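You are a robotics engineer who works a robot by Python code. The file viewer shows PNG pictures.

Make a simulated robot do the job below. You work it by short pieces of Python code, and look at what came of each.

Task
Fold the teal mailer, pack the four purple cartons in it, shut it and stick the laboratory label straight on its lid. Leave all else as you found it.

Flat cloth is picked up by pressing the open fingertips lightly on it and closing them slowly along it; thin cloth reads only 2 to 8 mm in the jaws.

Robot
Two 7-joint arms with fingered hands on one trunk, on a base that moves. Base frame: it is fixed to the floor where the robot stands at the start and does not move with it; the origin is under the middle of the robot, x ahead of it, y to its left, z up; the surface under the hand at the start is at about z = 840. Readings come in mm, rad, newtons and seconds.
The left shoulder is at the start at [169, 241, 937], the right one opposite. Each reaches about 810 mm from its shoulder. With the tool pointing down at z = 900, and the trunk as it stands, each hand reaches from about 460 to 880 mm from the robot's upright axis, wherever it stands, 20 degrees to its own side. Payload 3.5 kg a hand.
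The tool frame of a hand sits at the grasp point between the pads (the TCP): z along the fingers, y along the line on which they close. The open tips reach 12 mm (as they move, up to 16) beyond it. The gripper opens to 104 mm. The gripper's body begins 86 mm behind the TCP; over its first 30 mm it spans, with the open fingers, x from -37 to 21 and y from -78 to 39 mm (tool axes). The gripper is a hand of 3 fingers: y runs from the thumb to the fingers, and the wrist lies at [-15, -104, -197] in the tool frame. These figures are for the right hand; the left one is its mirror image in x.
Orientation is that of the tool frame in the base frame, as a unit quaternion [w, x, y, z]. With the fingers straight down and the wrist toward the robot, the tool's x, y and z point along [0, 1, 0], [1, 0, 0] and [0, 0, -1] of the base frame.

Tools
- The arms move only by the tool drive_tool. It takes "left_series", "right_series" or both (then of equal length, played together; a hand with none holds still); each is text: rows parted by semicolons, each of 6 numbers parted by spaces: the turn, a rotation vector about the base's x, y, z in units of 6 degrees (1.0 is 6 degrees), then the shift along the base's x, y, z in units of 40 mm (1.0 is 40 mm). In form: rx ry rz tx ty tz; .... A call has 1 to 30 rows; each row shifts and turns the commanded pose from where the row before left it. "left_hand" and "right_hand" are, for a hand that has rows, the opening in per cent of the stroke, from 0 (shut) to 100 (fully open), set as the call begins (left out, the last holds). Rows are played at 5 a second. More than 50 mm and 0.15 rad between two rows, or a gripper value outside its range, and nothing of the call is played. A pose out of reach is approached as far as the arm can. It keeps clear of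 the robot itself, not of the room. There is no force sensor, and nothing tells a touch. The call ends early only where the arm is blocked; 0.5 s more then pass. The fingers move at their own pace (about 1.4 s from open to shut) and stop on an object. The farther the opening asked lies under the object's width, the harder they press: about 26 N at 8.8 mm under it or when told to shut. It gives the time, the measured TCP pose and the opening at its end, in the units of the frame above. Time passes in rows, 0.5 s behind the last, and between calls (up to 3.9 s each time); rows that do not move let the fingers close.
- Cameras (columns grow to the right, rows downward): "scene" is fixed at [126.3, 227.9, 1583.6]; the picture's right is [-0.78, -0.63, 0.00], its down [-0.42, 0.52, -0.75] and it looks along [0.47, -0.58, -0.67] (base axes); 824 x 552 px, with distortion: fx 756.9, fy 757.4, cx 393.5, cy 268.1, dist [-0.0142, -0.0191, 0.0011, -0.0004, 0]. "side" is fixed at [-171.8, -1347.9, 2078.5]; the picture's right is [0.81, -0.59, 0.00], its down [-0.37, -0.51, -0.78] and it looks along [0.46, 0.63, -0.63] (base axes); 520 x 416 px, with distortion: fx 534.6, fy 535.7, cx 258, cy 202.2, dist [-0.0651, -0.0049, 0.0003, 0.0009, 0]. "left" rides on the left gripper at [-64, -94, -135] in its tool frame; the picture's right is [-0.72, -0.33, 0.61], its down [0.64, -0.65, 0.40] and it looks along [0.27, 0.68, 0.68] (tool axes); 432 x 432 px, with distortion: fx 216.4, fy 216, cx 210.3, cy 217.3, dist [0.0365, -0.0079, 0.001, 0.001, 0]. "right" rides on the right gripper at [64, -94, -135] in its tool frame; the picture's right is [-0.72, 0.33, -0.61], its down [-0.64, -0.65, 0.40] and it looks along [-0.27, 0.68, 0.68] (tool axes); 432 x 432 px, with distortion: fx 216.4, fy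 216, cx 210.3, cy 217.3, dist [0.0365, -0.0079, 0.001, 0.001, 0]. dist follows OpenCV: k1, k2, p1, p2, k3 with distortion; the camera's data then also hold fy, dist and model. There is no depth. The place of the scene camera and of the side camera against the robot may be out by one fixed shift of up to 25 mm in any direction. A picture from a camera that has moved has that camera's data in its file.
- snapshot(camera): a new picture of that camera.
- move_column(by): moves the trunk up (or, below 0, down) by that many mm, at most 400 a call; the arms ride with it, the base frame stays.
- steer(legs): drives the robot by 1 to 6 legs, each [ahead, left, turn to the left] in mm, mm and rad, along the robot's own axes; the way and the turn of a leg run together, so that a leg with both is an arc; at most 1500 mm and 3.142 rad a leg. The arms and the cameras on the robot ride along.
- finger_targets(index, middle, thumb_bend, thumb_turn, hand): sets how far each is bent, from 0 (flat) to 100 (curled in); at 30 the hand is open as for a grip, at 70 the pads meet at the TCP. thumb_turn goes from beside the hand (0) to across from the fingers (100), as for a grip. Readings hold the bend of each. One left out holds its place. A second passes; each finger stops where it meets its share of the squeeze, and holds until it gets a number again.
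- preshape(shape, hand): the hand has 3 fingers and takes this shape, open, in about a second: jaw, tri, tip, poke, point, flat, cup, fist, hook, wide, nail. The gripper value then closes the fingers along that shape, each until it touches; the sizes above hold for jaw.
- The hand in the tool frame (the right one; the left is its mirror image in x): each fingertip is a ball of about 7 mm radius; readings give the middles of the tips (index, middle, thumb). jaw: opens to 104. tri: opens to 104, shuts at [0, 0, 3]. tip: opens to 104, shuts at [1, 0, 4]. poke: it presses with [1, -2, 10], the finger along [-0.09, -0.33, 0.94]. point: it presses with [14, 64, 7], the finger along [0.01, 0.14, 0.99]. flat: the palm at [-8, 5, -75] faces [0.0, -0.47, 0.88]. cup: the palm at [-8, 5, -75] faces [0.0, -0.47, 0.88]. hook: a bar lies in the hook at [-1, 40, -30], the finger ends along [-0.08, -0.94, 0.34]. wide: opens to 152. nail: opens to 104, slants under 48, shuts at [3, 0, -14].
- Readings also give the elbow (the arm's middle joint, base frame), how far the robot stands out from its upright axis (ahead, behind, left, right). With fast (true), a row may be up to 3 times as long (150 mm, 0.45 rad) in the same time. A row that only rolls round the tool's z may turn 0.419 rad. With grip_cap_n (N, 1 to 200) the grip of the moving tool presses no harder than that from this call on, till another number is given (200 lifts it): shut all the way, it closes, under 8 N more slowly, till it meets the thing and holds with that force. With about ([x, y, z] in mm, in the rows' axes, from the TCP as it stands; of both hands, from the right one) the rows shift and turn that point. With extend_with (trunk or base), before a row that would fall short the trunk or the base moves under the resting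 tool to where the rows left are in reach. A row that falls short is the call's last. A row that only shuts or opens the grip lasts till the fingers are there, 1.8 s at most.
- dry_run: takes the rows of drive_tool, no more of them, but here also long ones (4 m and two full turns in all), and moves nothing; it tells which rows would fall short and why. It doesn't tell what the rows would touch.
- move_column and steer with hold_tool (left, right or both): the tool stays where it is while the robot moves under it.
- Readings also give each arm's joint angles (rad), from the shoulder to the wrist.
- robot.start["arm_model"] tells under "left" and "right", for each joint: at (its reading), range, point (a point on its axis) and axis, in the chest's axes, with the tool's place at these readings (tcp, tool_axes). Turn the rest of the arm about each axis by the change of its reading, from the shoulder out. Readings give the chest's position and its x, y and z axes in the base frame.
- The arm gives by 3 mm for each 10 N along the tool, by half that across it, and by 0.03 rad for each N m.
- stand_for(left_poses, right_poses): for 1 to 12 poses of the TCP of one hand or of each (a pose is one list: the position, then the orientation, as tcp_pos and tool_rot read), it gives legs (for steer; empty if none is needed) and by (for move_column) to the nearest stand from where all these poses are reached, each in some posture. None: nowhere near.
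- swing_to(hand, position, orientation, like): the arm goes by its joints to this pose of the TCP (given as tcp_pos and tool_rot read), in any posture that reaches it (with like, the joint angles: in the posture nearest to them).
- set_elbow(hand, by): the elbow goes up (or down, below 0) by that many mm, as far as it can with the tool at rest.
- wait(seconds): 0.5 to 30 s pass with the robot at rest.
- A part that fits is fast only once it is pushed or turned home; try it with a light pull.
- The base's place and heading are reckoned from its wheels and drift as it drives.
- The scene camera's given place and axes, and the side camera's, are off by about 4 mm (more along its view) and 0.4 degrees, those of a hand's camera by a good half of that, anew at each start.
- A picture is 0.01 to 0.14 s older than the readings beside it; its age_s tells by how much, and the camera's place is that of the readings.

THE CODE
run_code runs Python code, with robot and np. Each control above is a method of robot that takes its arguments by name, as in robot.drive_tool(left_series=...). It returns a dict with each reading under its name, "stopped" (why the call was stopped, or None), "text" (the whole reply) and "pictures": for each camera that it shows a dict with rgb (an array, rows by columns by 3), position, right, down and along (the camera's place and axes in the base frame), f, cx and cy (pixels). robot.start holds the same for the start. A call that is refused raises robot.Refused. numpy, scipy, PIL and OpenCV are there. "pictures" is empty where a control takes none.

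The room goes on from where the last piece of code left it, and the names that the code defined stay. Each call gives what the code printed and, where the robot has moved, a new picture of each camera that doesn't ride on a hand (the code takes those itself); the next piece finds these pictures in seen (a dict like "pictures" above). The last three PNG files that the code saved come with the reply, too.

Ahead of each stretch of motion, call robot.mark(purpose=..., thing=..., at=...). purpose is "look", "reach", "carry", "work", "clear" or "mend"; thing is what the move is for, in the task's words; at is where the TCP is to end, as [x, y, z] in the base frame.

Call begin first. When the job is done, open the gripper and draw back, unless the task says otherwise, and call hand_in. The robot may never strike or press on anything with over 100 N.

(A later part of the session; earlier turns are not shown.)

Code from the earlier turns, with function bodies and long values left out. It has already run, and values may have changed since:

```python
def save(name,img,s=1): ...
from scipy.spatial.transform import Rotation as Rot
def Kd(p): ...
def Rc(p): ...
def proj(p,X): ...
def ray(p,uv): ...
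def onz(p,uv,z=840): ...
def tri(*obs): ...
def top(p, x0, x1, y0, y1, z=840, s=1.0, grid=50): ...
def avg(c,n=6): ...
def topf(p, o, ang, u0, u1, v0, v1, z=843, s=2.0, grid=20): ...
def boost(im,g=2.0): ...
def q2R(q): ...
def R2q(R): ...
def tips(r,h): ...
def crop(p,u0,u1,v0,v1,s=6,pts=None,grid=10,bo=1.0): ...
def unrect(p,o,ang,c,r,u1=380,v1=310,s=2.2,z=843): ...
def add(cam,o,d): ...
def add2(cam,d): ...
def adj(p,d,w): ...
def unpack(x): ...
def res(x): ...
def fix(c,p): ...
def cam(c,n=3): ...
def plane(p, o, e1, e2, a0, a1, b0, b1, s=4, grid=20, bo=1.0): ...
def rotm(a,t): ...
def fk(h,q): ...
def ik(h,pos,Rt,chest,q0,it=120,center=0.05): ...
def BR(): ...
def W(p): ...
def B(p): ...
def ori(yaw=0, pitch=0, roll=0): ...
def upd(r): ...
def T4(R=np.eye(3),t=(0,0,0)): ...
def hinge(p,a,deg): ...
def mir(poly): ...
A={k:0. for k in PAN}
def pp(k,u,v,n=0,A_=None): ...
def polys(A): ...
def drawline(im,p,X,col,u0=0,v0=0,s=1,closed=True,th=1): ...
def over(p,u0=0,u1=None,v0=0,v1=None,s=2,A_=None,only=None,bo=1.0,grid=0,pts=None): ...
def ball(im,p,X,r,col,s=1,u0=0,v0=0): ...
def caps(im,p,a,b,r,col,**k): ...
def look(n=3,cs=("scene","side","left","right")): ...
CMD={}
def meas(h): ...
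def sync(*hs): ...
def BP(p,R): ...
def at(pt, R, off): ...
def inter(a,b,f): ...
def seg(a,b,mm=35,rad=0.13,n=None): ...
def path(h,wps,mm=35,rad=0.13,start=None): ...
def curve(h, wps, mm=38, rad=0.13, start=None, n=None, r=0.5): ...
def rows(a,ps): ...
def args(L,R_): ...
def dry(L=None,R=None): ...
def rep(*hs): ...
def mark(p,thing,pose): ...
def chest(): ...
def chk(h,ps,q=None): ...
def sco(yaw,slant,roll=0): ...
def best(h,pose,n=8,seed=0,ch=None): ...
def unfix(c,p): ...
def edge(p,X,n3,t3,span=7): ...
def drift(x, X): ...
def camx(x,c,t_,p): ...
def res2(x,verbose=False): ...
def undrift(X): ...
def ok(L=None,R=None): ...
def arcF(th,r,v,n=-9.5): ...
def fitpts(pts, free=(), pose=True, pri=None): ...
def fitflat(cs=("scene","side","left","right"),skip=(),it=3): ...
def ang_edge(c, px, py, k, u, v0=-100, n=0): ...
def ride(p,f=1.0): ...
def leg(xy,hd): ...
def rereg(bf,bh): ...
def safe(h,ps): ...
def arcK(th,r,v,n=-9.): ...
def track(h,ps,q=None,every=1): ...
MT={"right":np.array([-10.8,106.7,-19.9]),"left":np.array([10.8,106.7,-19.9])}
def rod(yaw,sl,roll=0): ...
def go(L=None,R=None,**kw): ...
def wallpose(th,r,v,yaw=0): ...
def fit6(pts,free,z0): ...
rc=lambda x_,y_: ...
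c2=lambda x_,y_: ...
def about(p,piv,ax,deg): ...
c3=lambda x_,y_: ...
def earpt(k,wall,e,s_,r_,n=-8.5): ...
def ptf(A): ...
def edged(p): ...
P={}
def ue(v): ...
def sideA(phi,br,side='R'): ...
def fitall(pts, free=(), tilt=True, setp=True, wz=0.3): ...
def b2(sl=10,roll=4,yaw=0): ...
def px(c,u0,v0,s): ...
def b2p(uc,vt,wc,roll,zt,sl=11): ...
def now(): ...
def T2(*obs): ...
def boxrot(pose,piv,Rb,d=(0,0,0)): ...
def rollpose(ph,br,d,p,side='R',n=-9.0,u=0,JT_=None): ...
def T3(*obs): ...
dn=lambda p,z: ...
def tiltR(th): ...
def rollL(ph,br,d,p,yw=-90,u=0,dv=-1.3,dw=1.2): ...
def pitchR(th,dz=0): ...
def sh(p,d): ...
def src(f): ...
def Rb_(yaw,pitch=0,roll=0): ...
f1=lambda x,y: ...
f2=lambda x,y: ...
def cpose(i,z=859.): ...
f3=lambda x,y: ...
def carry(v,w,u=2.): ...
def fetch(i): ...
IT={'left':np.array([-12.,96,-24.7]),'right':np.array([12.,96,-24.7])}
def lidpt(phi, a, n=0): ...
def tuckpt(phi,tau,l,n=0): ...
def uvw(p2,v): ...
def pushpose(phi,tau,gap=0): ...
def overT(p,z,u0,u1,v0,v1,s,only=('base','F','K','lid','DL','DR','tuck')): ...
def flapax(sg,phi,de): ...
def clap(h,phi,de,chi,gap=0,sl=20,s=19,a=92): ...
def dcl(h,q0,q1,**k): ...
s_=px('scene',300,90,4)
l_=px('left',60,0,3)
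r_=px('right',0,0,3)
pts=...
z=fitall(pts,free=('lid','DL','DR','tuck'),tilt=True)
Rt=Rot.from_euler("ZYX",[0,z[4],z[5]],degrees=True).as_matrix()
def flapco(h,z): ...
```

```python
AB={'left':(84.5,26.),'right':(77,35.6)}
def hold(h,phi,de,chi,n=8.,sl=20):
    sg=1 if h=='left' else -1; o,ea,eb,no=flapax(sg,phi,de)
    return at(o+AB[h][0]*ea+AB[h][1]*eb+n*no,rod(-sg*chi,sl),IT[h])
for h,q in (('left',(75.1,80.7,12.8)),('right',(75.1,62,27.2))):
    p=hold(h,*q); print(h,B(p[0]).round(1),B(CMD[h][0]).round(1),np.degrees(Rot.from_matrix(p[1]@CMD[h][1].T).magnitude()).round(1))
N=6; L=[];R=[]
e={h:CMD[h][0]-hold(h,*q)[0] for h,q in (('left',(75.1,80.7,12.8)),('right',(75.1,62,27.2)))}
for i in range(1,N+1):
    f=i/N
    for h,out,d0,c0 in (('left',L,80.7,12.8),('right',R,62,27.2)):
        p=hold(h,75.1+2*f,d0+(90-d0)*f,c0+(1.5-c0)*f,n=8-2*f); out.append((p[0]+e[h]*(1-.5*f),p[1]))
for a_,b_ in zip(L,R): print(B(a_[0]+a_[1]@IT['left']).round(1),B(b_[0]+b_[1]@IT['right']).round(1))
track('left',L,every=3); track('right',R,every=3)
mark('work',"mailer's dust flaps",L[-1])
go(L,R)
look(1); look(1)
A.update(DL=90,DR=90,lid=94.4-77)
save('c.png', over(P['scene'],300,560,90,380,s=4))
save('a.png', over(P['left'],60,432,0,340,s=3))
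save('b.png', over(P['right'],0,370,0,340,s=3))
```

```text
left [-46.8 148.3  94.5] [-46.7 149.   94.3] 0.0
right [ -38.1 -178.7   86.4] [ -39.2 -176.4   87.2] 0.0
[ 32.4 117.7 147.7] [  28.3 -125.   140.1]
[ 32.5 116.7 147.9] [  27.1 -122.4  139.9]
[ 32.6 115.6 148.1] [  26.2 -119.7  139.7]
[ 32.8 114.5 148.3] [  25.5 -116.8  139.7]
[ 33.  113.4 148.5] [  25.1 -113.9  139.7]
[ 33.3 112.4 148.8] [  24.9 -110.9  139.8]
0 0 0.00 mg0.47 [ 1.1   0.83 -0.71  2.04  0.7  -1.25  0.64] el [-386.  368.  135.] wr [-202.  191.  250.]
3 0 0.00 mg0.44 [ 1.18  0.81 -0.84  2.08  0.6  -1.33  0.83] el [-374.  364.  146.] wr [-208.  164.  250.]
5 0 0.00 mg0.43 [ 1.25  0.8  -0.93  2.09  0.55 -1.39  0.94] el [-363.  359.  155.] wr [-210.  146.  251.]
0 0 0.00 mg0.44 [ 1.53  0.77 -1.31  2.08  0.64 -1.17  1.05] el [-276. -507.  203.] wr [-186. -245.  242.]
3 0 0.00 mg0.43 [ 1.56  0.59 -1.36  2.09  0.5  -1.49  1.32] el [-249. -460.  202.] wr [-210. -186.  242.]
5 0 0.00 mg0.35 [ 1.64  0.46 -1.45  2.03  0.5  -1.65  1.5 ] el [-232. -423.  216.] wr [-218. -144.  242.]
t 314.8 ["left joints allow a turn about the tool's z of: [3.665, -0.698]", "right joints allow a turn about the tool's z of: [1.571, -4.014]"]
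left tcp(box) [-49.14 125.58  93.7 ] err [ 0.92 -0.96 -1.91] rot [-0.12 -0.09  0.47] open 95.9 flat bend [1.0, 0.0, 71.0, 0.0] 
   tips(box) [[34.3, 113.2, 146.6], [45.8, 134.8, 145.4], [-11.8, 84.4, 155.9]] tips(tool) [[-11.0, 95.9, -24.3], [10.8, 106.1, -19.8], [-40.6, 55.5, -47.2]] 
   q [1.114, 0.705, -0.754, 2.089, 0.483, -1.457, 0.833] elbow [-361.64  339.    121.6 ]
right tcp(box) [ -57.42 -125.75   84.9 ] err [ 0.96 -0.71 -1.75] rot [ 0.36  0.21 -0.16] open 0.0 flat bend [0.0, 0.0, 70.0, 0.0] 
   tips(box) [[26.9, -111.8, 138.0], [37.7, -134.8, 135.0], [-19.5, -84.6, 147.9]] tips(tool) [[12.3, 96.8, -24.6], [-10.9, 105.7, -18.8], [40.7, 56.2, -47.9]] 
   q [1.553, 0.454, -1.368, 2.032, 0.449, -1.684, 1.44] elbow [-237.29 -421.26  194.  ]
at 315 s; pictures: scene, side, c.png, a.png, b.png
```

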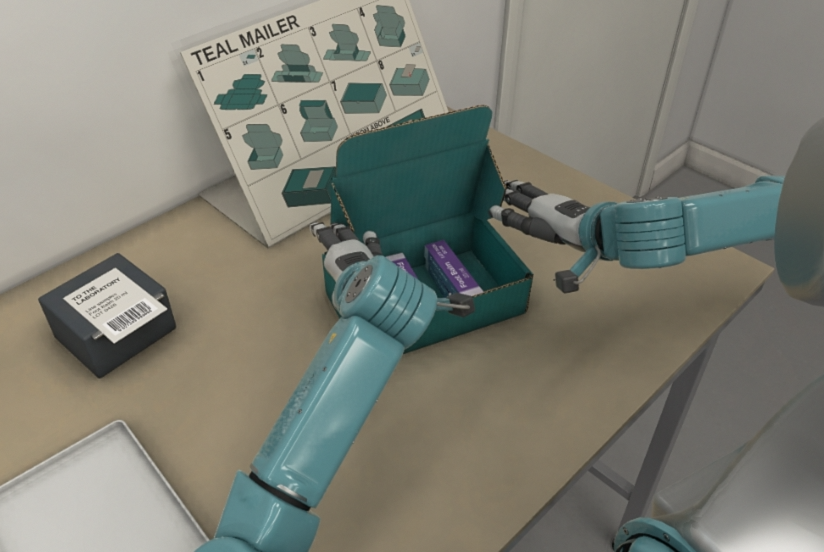

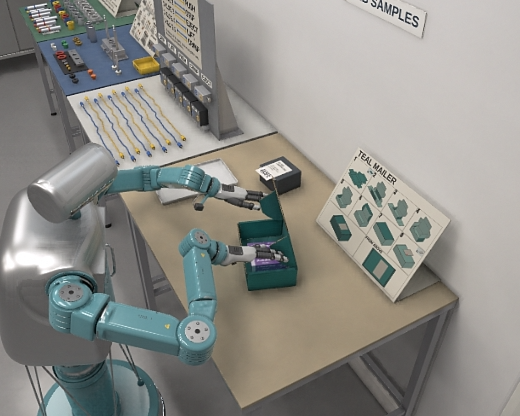

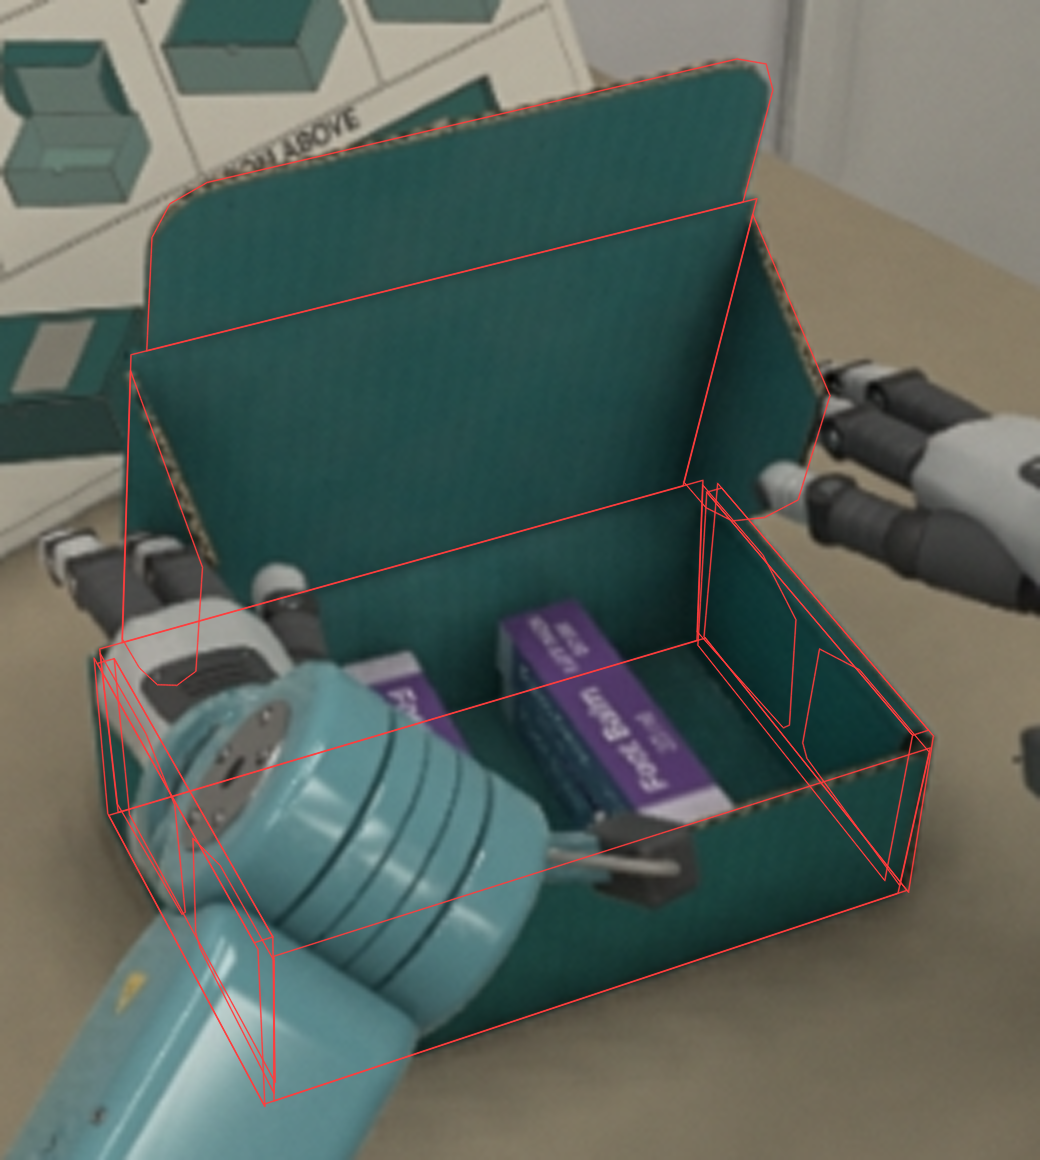

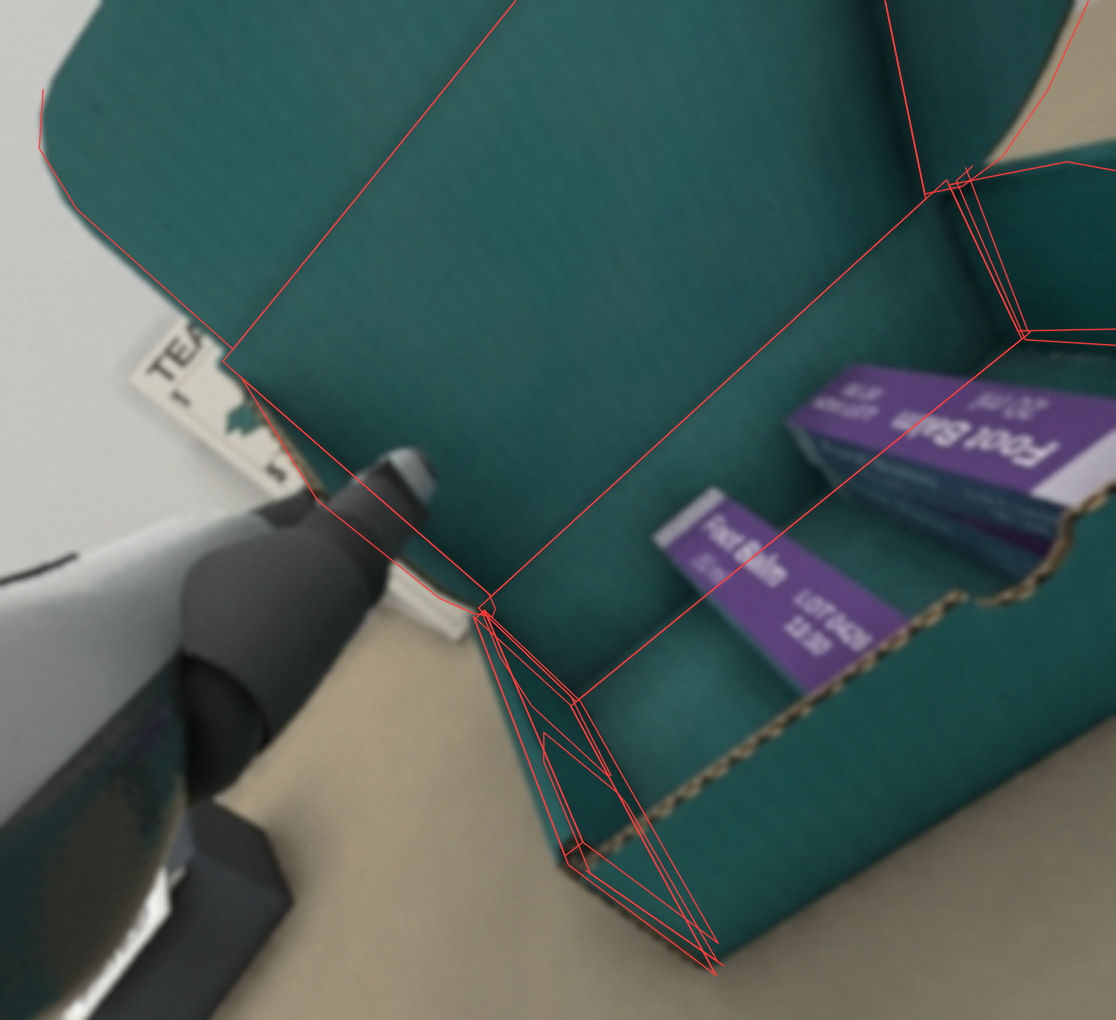

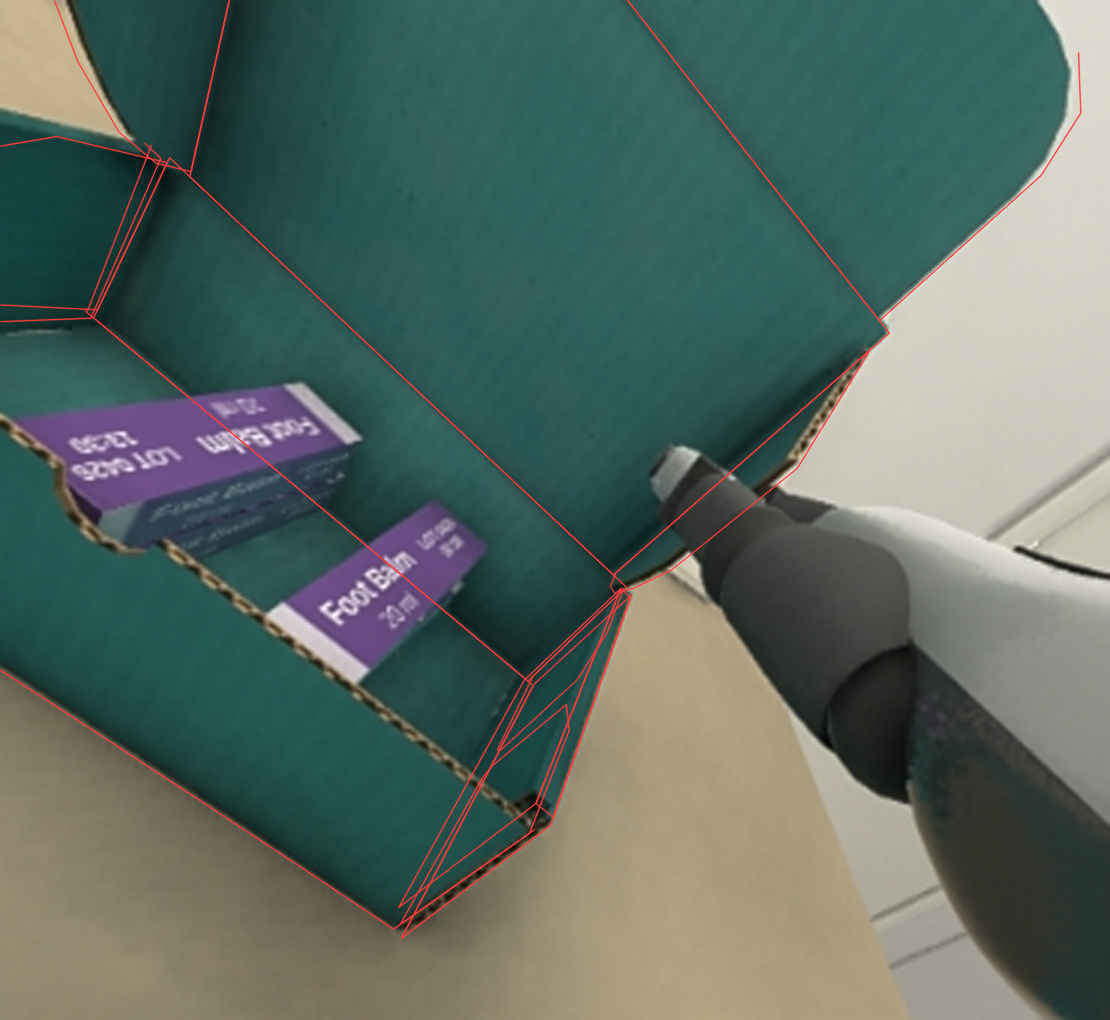

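```python
L=[];R=[]
e={h:CMD[h][0]-hold(h,77.1,90,1.5,n=6)[0] for h in ('left','right')}
for phi in (74,69,63,57,51,46,42,40):
    f=(77.1-phi)/37.1
    for h,out in (('left',L),('right',R)):
        p=hold(h,phi,90,1.5,n=6+1.0*f,sl=20+7*f); out.append((p[0]+e[h],p[1]))
for a_,b_ in zip(L,R): print(B(a_[0]+a_[1]@IT['left']).round(1),B(b_[0]+b_[1]@IT['right']).round(1))
track('left',L,every=4); track('right',R,every=4)
mark('work',"mailer's lid",L[-1])
go(L,R)
look(1); look(1)
A.update(DL=90,DR=90,lid=94.4-40)
save('c.png', over(P['scene'],300,560,150,380,s=4))
save('a.png', np.hstack([over(P['left'],s=2),over(P['right'],s=2)]))
save('b.png', over(P['side'],200,320,180,310,s=7))
```

```text
[ 29.2 112.4 146.3] [  21.4 -110.9  136.9]
[ 22.9 112.6 141.8] [  16.  -111.1  131.8]
[ 15.9 112.7 135.7] [  10.2 -111.2  125.1]
[  9.6 112.9 128.9] [   5.  -111.4  117.9]
[  4.1 113.1 121.5] [   0.7 -111.6  110.1]
[  0.1 113.2 114.9] [  -2.3 -111.7  103.4]
[ -2.7 113.3 109.4] [  -4.2 -111.8   97.8]
[ -4.  113.4 106.6] [  -5.  -111.9   94.9]
0 0 0.00 mg0.41 [ 1.15  0.74 -0.8   2.1   0.52 -1.45  0.86] el [-365.  348.  132.] wr [-213.  146.  251.]
4 0 0.00 mg0.35 [ 1.26  0.86 -0.99  2.17  0.62 -1.43  1.01] el [-374.  372.  162.] wr [-229.  146.  244.]
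7 0 0.00 mg0.33 [ 1.34  0.9  -1.11  2.18  0.66 -1.4   1.07] el [-376.  379.  178.] wr [-233.  146.  238.]
0 0 0.00 mg0.33 [ 1.61  0.46 -1.42  2.04  0.49 -1.67  1.48] el [-233. -422.  208.] wr [-221. -144.  241.]
4 0 0.00 mg0.38 [ 1.73  0.47 -1.59  2.08  0.62 -1.63  1.64] el [-230. -424.  238.] wr [-233. -145.  233.]
7 0 0.00 mg0.41 [ 1.76  0.47 -1.65  2.08  0.67 -1.6   1.68] el [-230. -424.  246.] wr [-234. -145.  226.]
t 316.9 ["left joints allow a turn about the tool's z of: [3.84, -0.698]", "right joints allow a turn about the tool's z of: [1.571, -4.189]"]
left tcp(box) [-90.71 126.3   61.8 ] err [ 2.44 -1.39 -2.24] rot [ 0.02 -0.32  0.03] open 0.0 flat bend [0.0, 0.0, 71.0, 0.0] 
   tips(box) [[-0.8, 112.4, 105.7], [9.7, 134.5, 102.0], [-46.6, 84.5, 119.0]] tips(tool) [[-11.6, 97.1, -25.3], [10.8, 106.1, -19.8], [-40.6, 55.5, -47.2]] 
   q [1.045, 0.752, -0.752, 2.18, 0.55, -1.539, 0.864] elbow [-381.47  351.02  116.3 ]
right tcp(box) [ -93.55 -126.56   51.  ] err [ 0.67 -0.36 -1.36] rot [ 0.11  0.27 -0.18] open 0.0 flat bend [0.0, 0.0, 70.0, 0.0] 
   tips(box) [[-3.3, -112.3, 93.2], [7.0, -135.2, 89.1], [-48.2, -84.9, 108.6]] tips(tool) [[12.3, 96.8, -24.6], [-10.9, 105.7, -18.8], [40.7, 56.2, -47.9]] 
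   q [1.503, 0.456, -1.382, 2.08, 0.518, -1.73, 1.482] elbow [-239.31 -421.31  183.2 ]
at 317 s; pictures: scene, side, c.png, a.png, b.png
```

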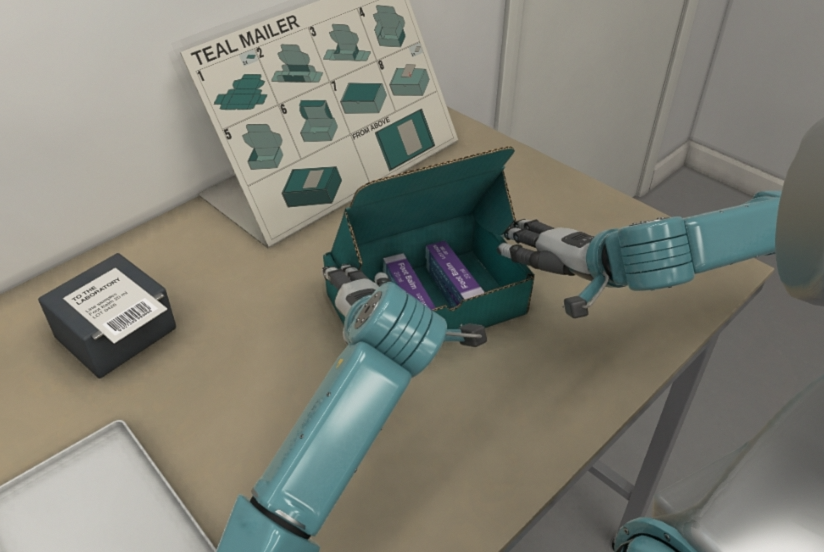

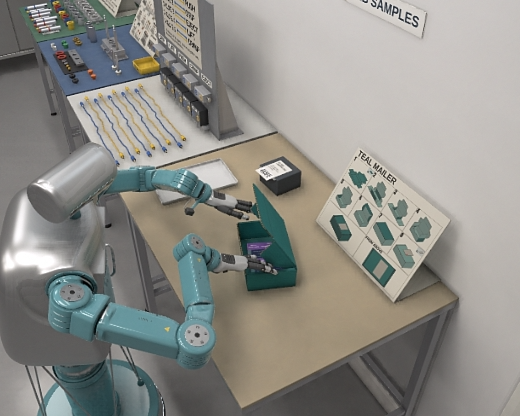

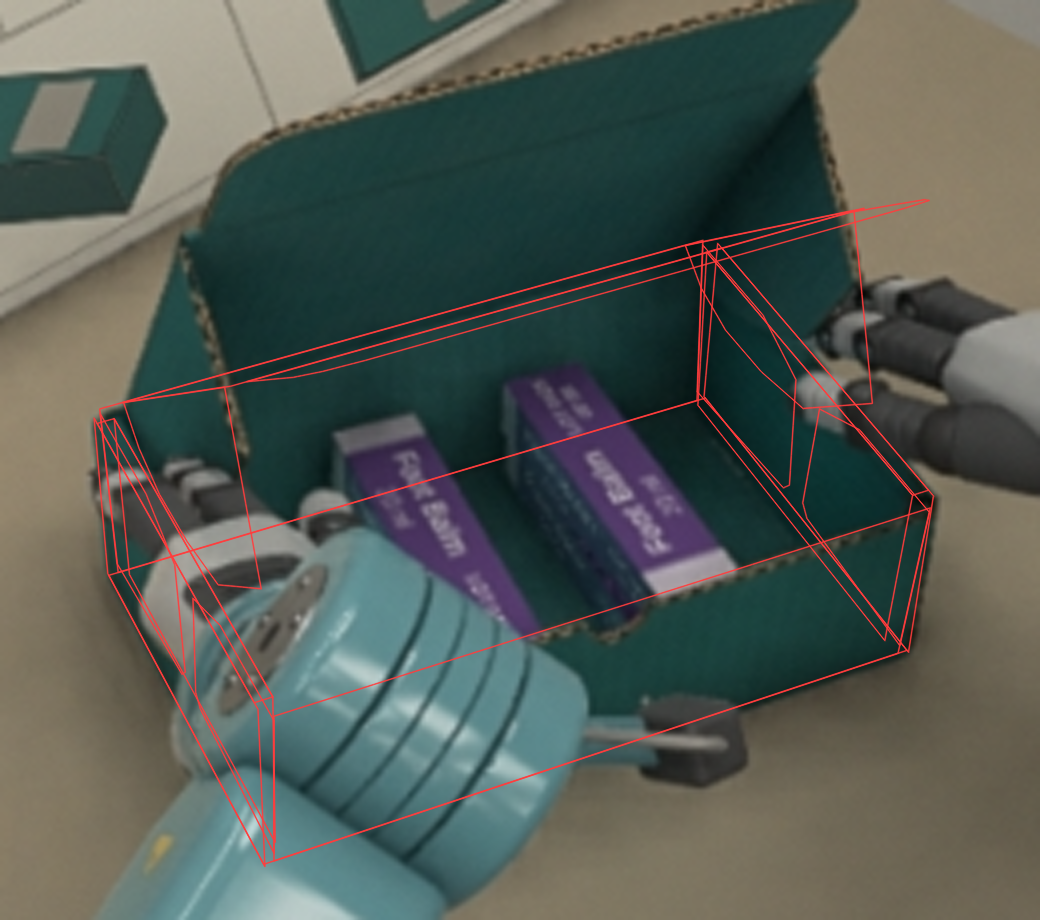

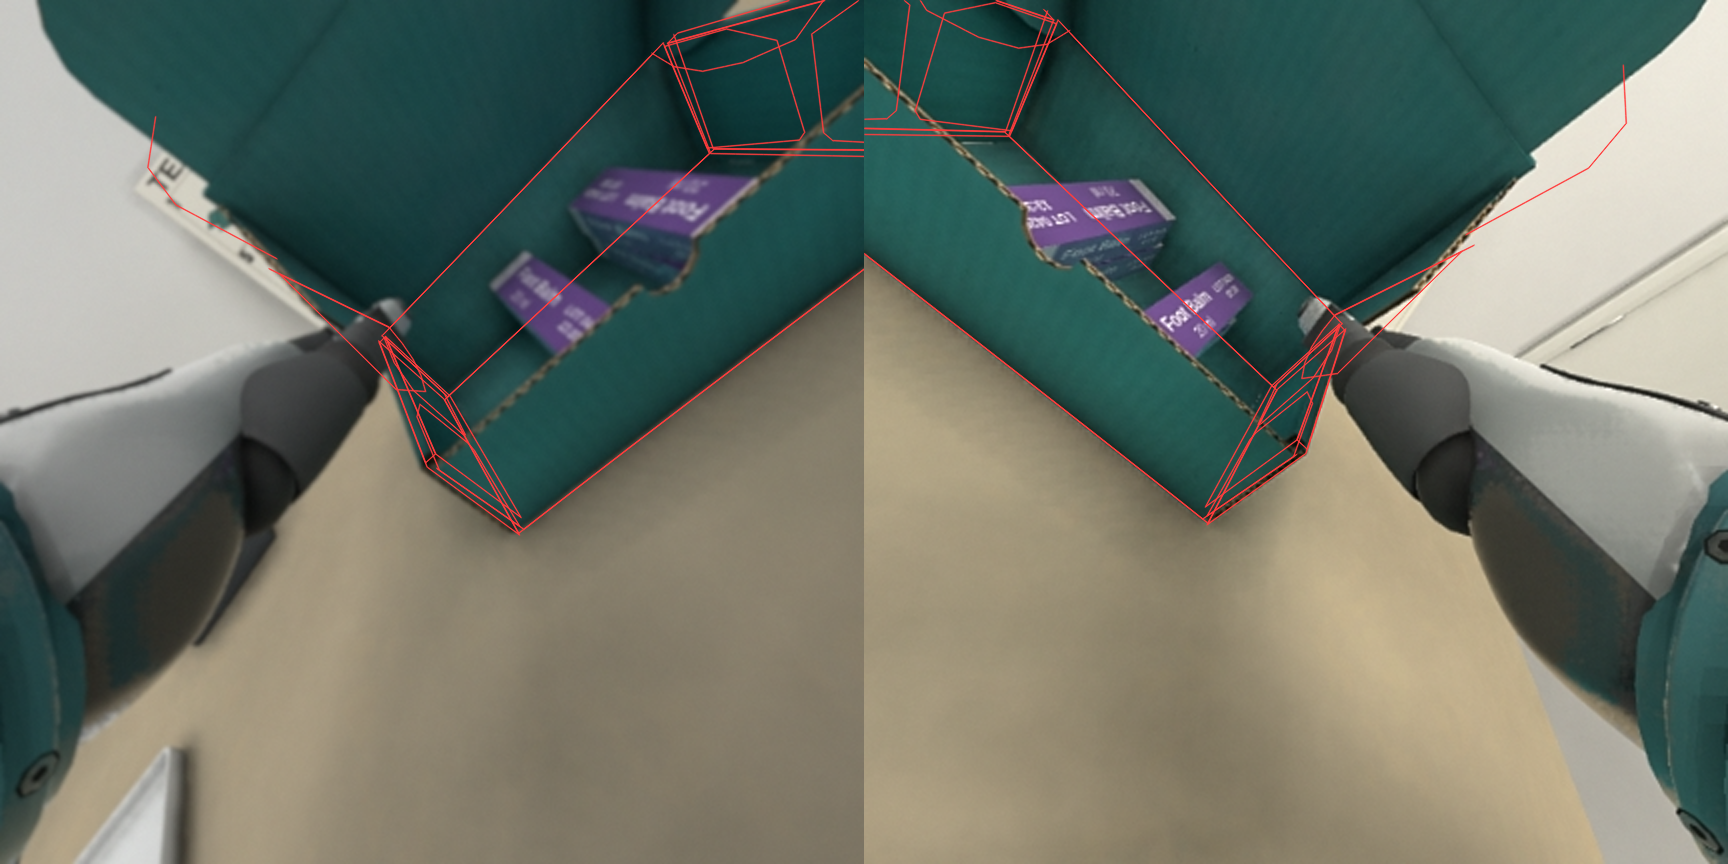

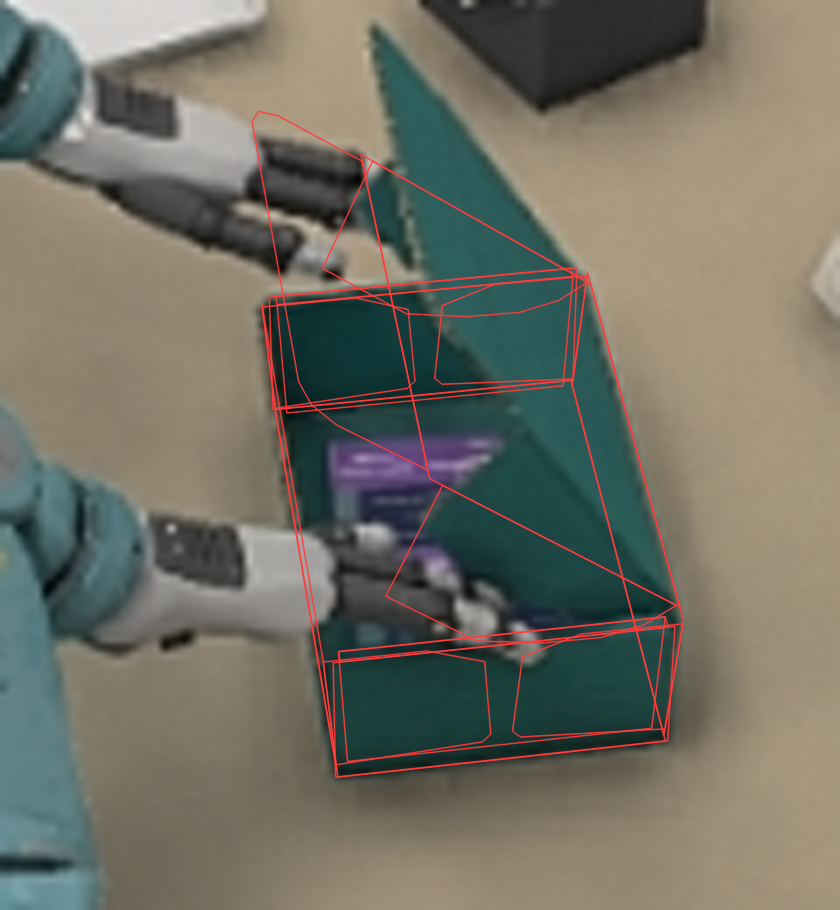

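```python
look(3)
s_=px('scene',300,150,4); l_=px('left',0,0,2); r_=px('right',-432,0,2); d_=px('side',200,180,7)
pts=[s_('base',-72,-117.5,0,908,650),s_('F',-143,-114,0,928,505),s_('K',143,114,0,100,409),s_('lid',284,106,0,186,236),s_('lid',284,-106,0,817,69),s_('DR',256,-168,0,860,277),s_('DL',256,168,0,247,462),
 l_('base',-72,117.5,0,519,533),l_('F',-143,114,0,432,466),l_('lid',284,106,0,205,191),r_('base',-72,-117.5,0,1209,521),r_('F',-143,-114,0,1300,453),r_('lid',284,-106,0,1535,162),r_('DR',256,-168,0,1418,291),
 d_('tuck',349,88,0,372,24),d_('base',-72,-117.5,0,337,776),d_('base',72,-117.5,0,667,742),d_('F',-143,114,0,261,307)]
A.update(lid=34)
z=fitall(pts,free=('lid','DL','DR','tuck'),tilt=True)
flapco('left',z); flapco('right',z)
save('c.png', over(P['scene'],300,560,130,380,s=4))
save('a.png', np.hstack([crop(P['left'],280,432,0,110,s=6,grid=0,bo=2.5),crop(P['right'],0,152,0,110,s=6,grid=0,bo=2.5)]))
save('b.png', crop(P['scene'],440,540,170,260,s=10,grid=0,bo=2.5))
```

```text
d [-1.   0.3  1.8] yaw/pitch/roll [ 0.3  0.1 -0. ] {'lid': 35.7, 'DL': 92.0, 'DR': 90.8, 'tuck': -2.6}
res []
{'O': array([ 548.83, -382.26,  840.  ]), 'ang': np.float64(-0.4824141668975455)}
left index a,b,n [66.7 50.2  7.4]
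left middle a,b,n [58.2 40.4 29.5]
left thumb a,b,n [102.3  81.9 -18.8]
  dir [-0.85 -0.53 -0.05]
right index a,b,n [58.4 59.4  7.7]
right middle a,b,n [49.9 50.4 30.2]
right thumb a,b,n [ 94.2  89.9 -19.6]
  dir [-0.85 -0.52 -0.02]
at 317 s; pictures: c.png, a.png, b.png
```

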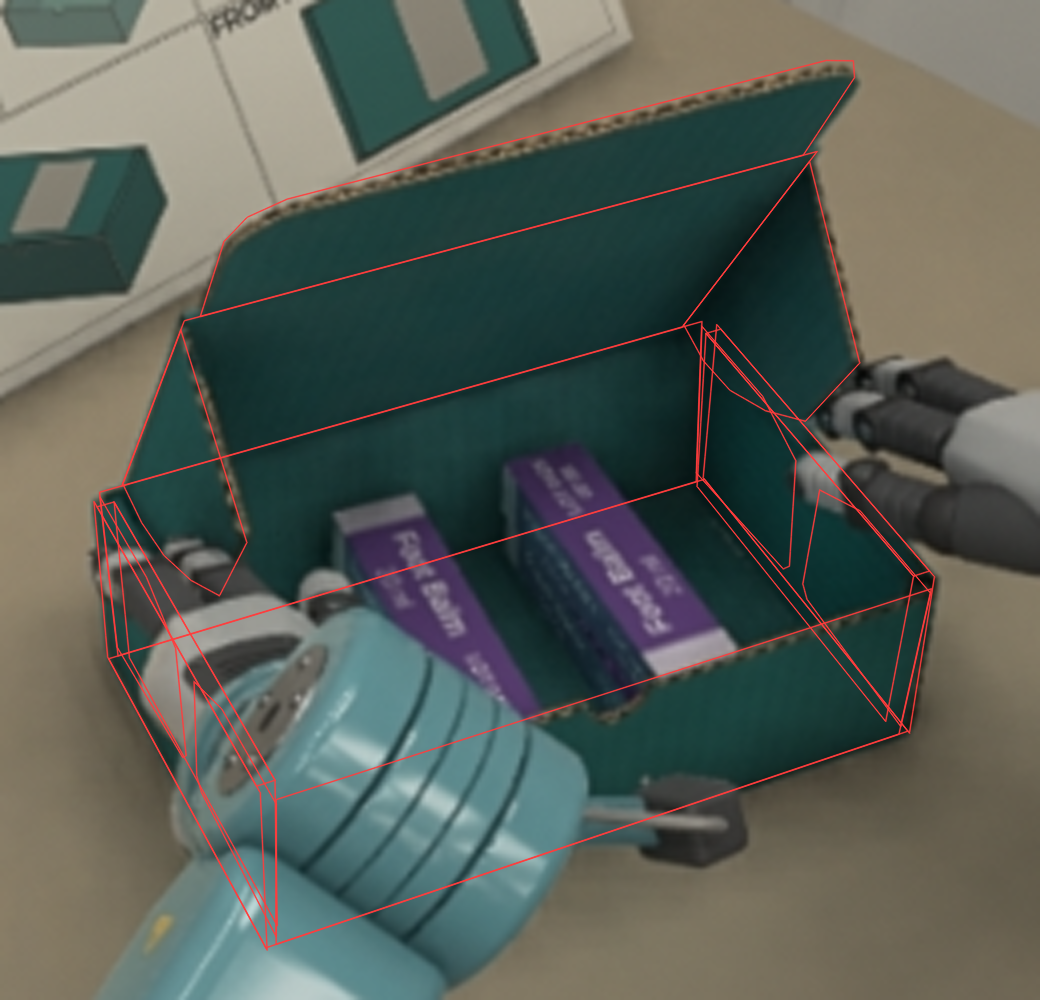

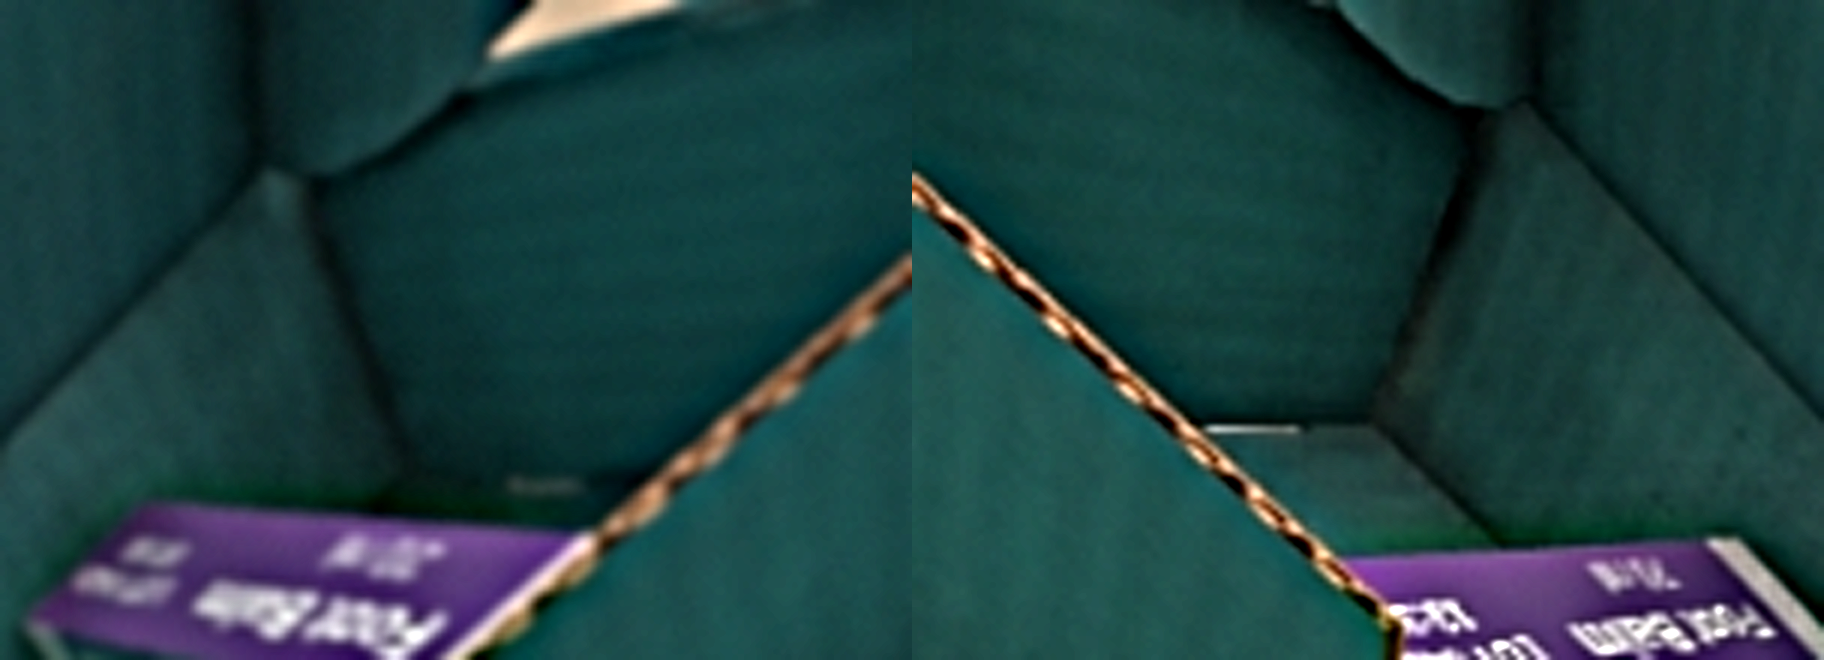

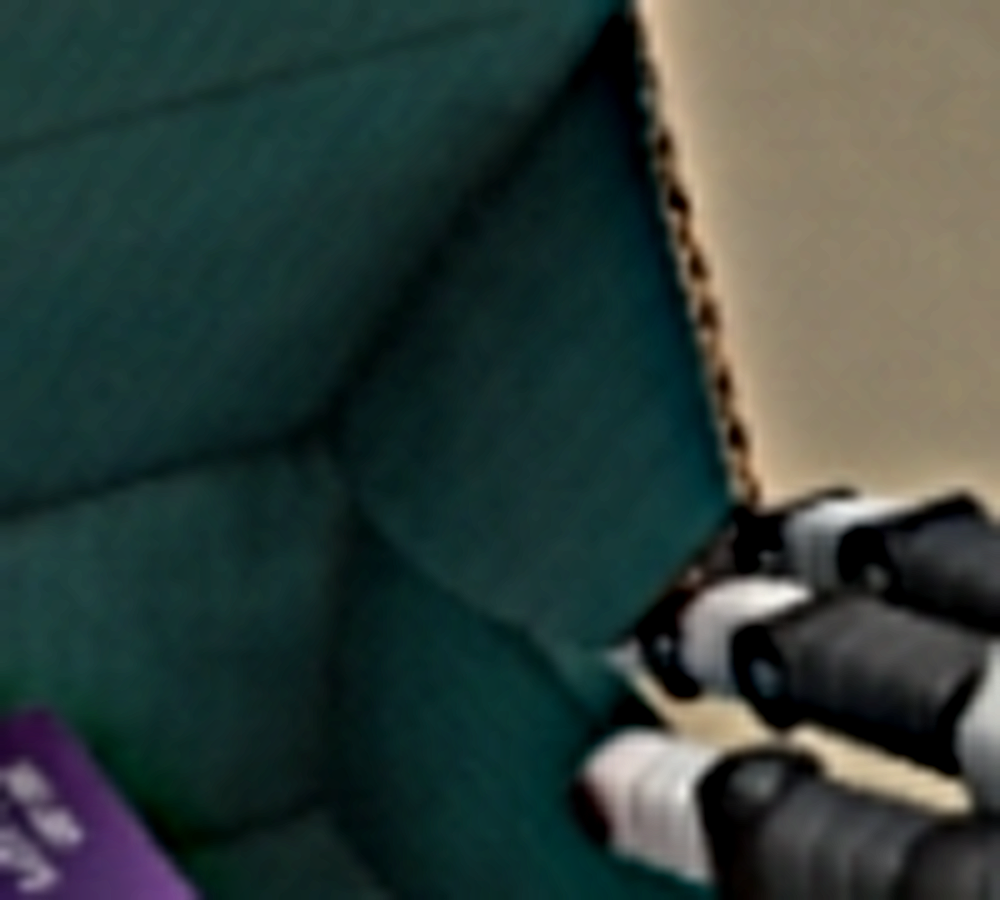

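```python
def tipnow(h): return B(CMD[h][0]+CMD[h][1]@IT[h])
tl,tr=tipnow('left'),tipnow('right'); print(tl,tr)
ml={h:B(meas(h)[0]+meas(h)[1]@IT[h])-tipnow(h) for h in ('left','right')}; print(ml)
goal=np.array([33.,0,148.])
L=[];R=[]
for f,v in ((0.06,115.8),(0.35,116),(0.7,116),(0.95,115.5),(1,112.5),(1,111)):
    for h,out,t0,sg in (('left',L,tl,1),('right',R,tr,-1)):
        t=t0+(goal-ml[h]*[1,0,1]-t0)*f; t[1]=sg*v-ml[h][1]*.5
        out.append(at(t,rod(-sg*2,27-3*f),IT[h]))
mark('mend',"mailer's lid",L[-1])
go(L,R)
look(1); look(2)
save('c.png', over(P['scene'],300,560,130,380,s=4))
save('b.png', over(P['side'],200,320,170,310,s=7))
```

```text
[ -2.39 113.1  106.6 ] [  -4.55 -112.1    94.92]
{'left': array([ 2.19, -1.38, -1.74]), 'right': array([ 0.91, -0.73, -1.75])}
t 318.5 ["left joints allow a turn about the tool's z of: [3.665, -0.698]", "right joints allow a turn about the tool's z of: [1.92, -3.84]"]
left tcp(box) [-53.17 125.17 100.8 ] err [ 2.72 -1.55 -1.75] rot [-0.21  0.01  0.39] open 0.0 flat bend [0.0, 0.0, 71.0, 0.0] 
   tips(box) [[33.8, 111.8, 147.8], [45.3, 133.4, 145.6], [-11.9, 83.6, 160.2]] tips(tool) [[-11.1, 96.1, -24.4], [10.8, 106.1, -19.8], [-40.6, 55.5, -47.2]] 
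   q [1.157, 0.686, -0.735, 2.066, 0.571, -1.539, 0.801] elbow [-348.79  340.05  130.3 ]
right tcp(box) [ -53.45 -126.92   99.6 ] err [ 1.16 -1.26 -2.96] rot [ 0.14  0.37 -0.36] open 96.2 flat bend [0.0, 0.0, 70.0, 0.0] 
   tips(box) [[34.1, -113.3, 146.4], [45.1, -135.1, 142.8], [-11.3, -85.2, 159.5]] tips(tool) [[11.2, 96.4, -24.7], [-10.9, 105.7, -18.8], [40.7, 56.2, -47.9]] 
   q [1.587, 0.445, -1.309, 1.976, 0.567, -1.682, 1.367] elbow [-233.11 -418.67  207.  ]
at 319 s; pictures: scene, side, c.png, b.png
```

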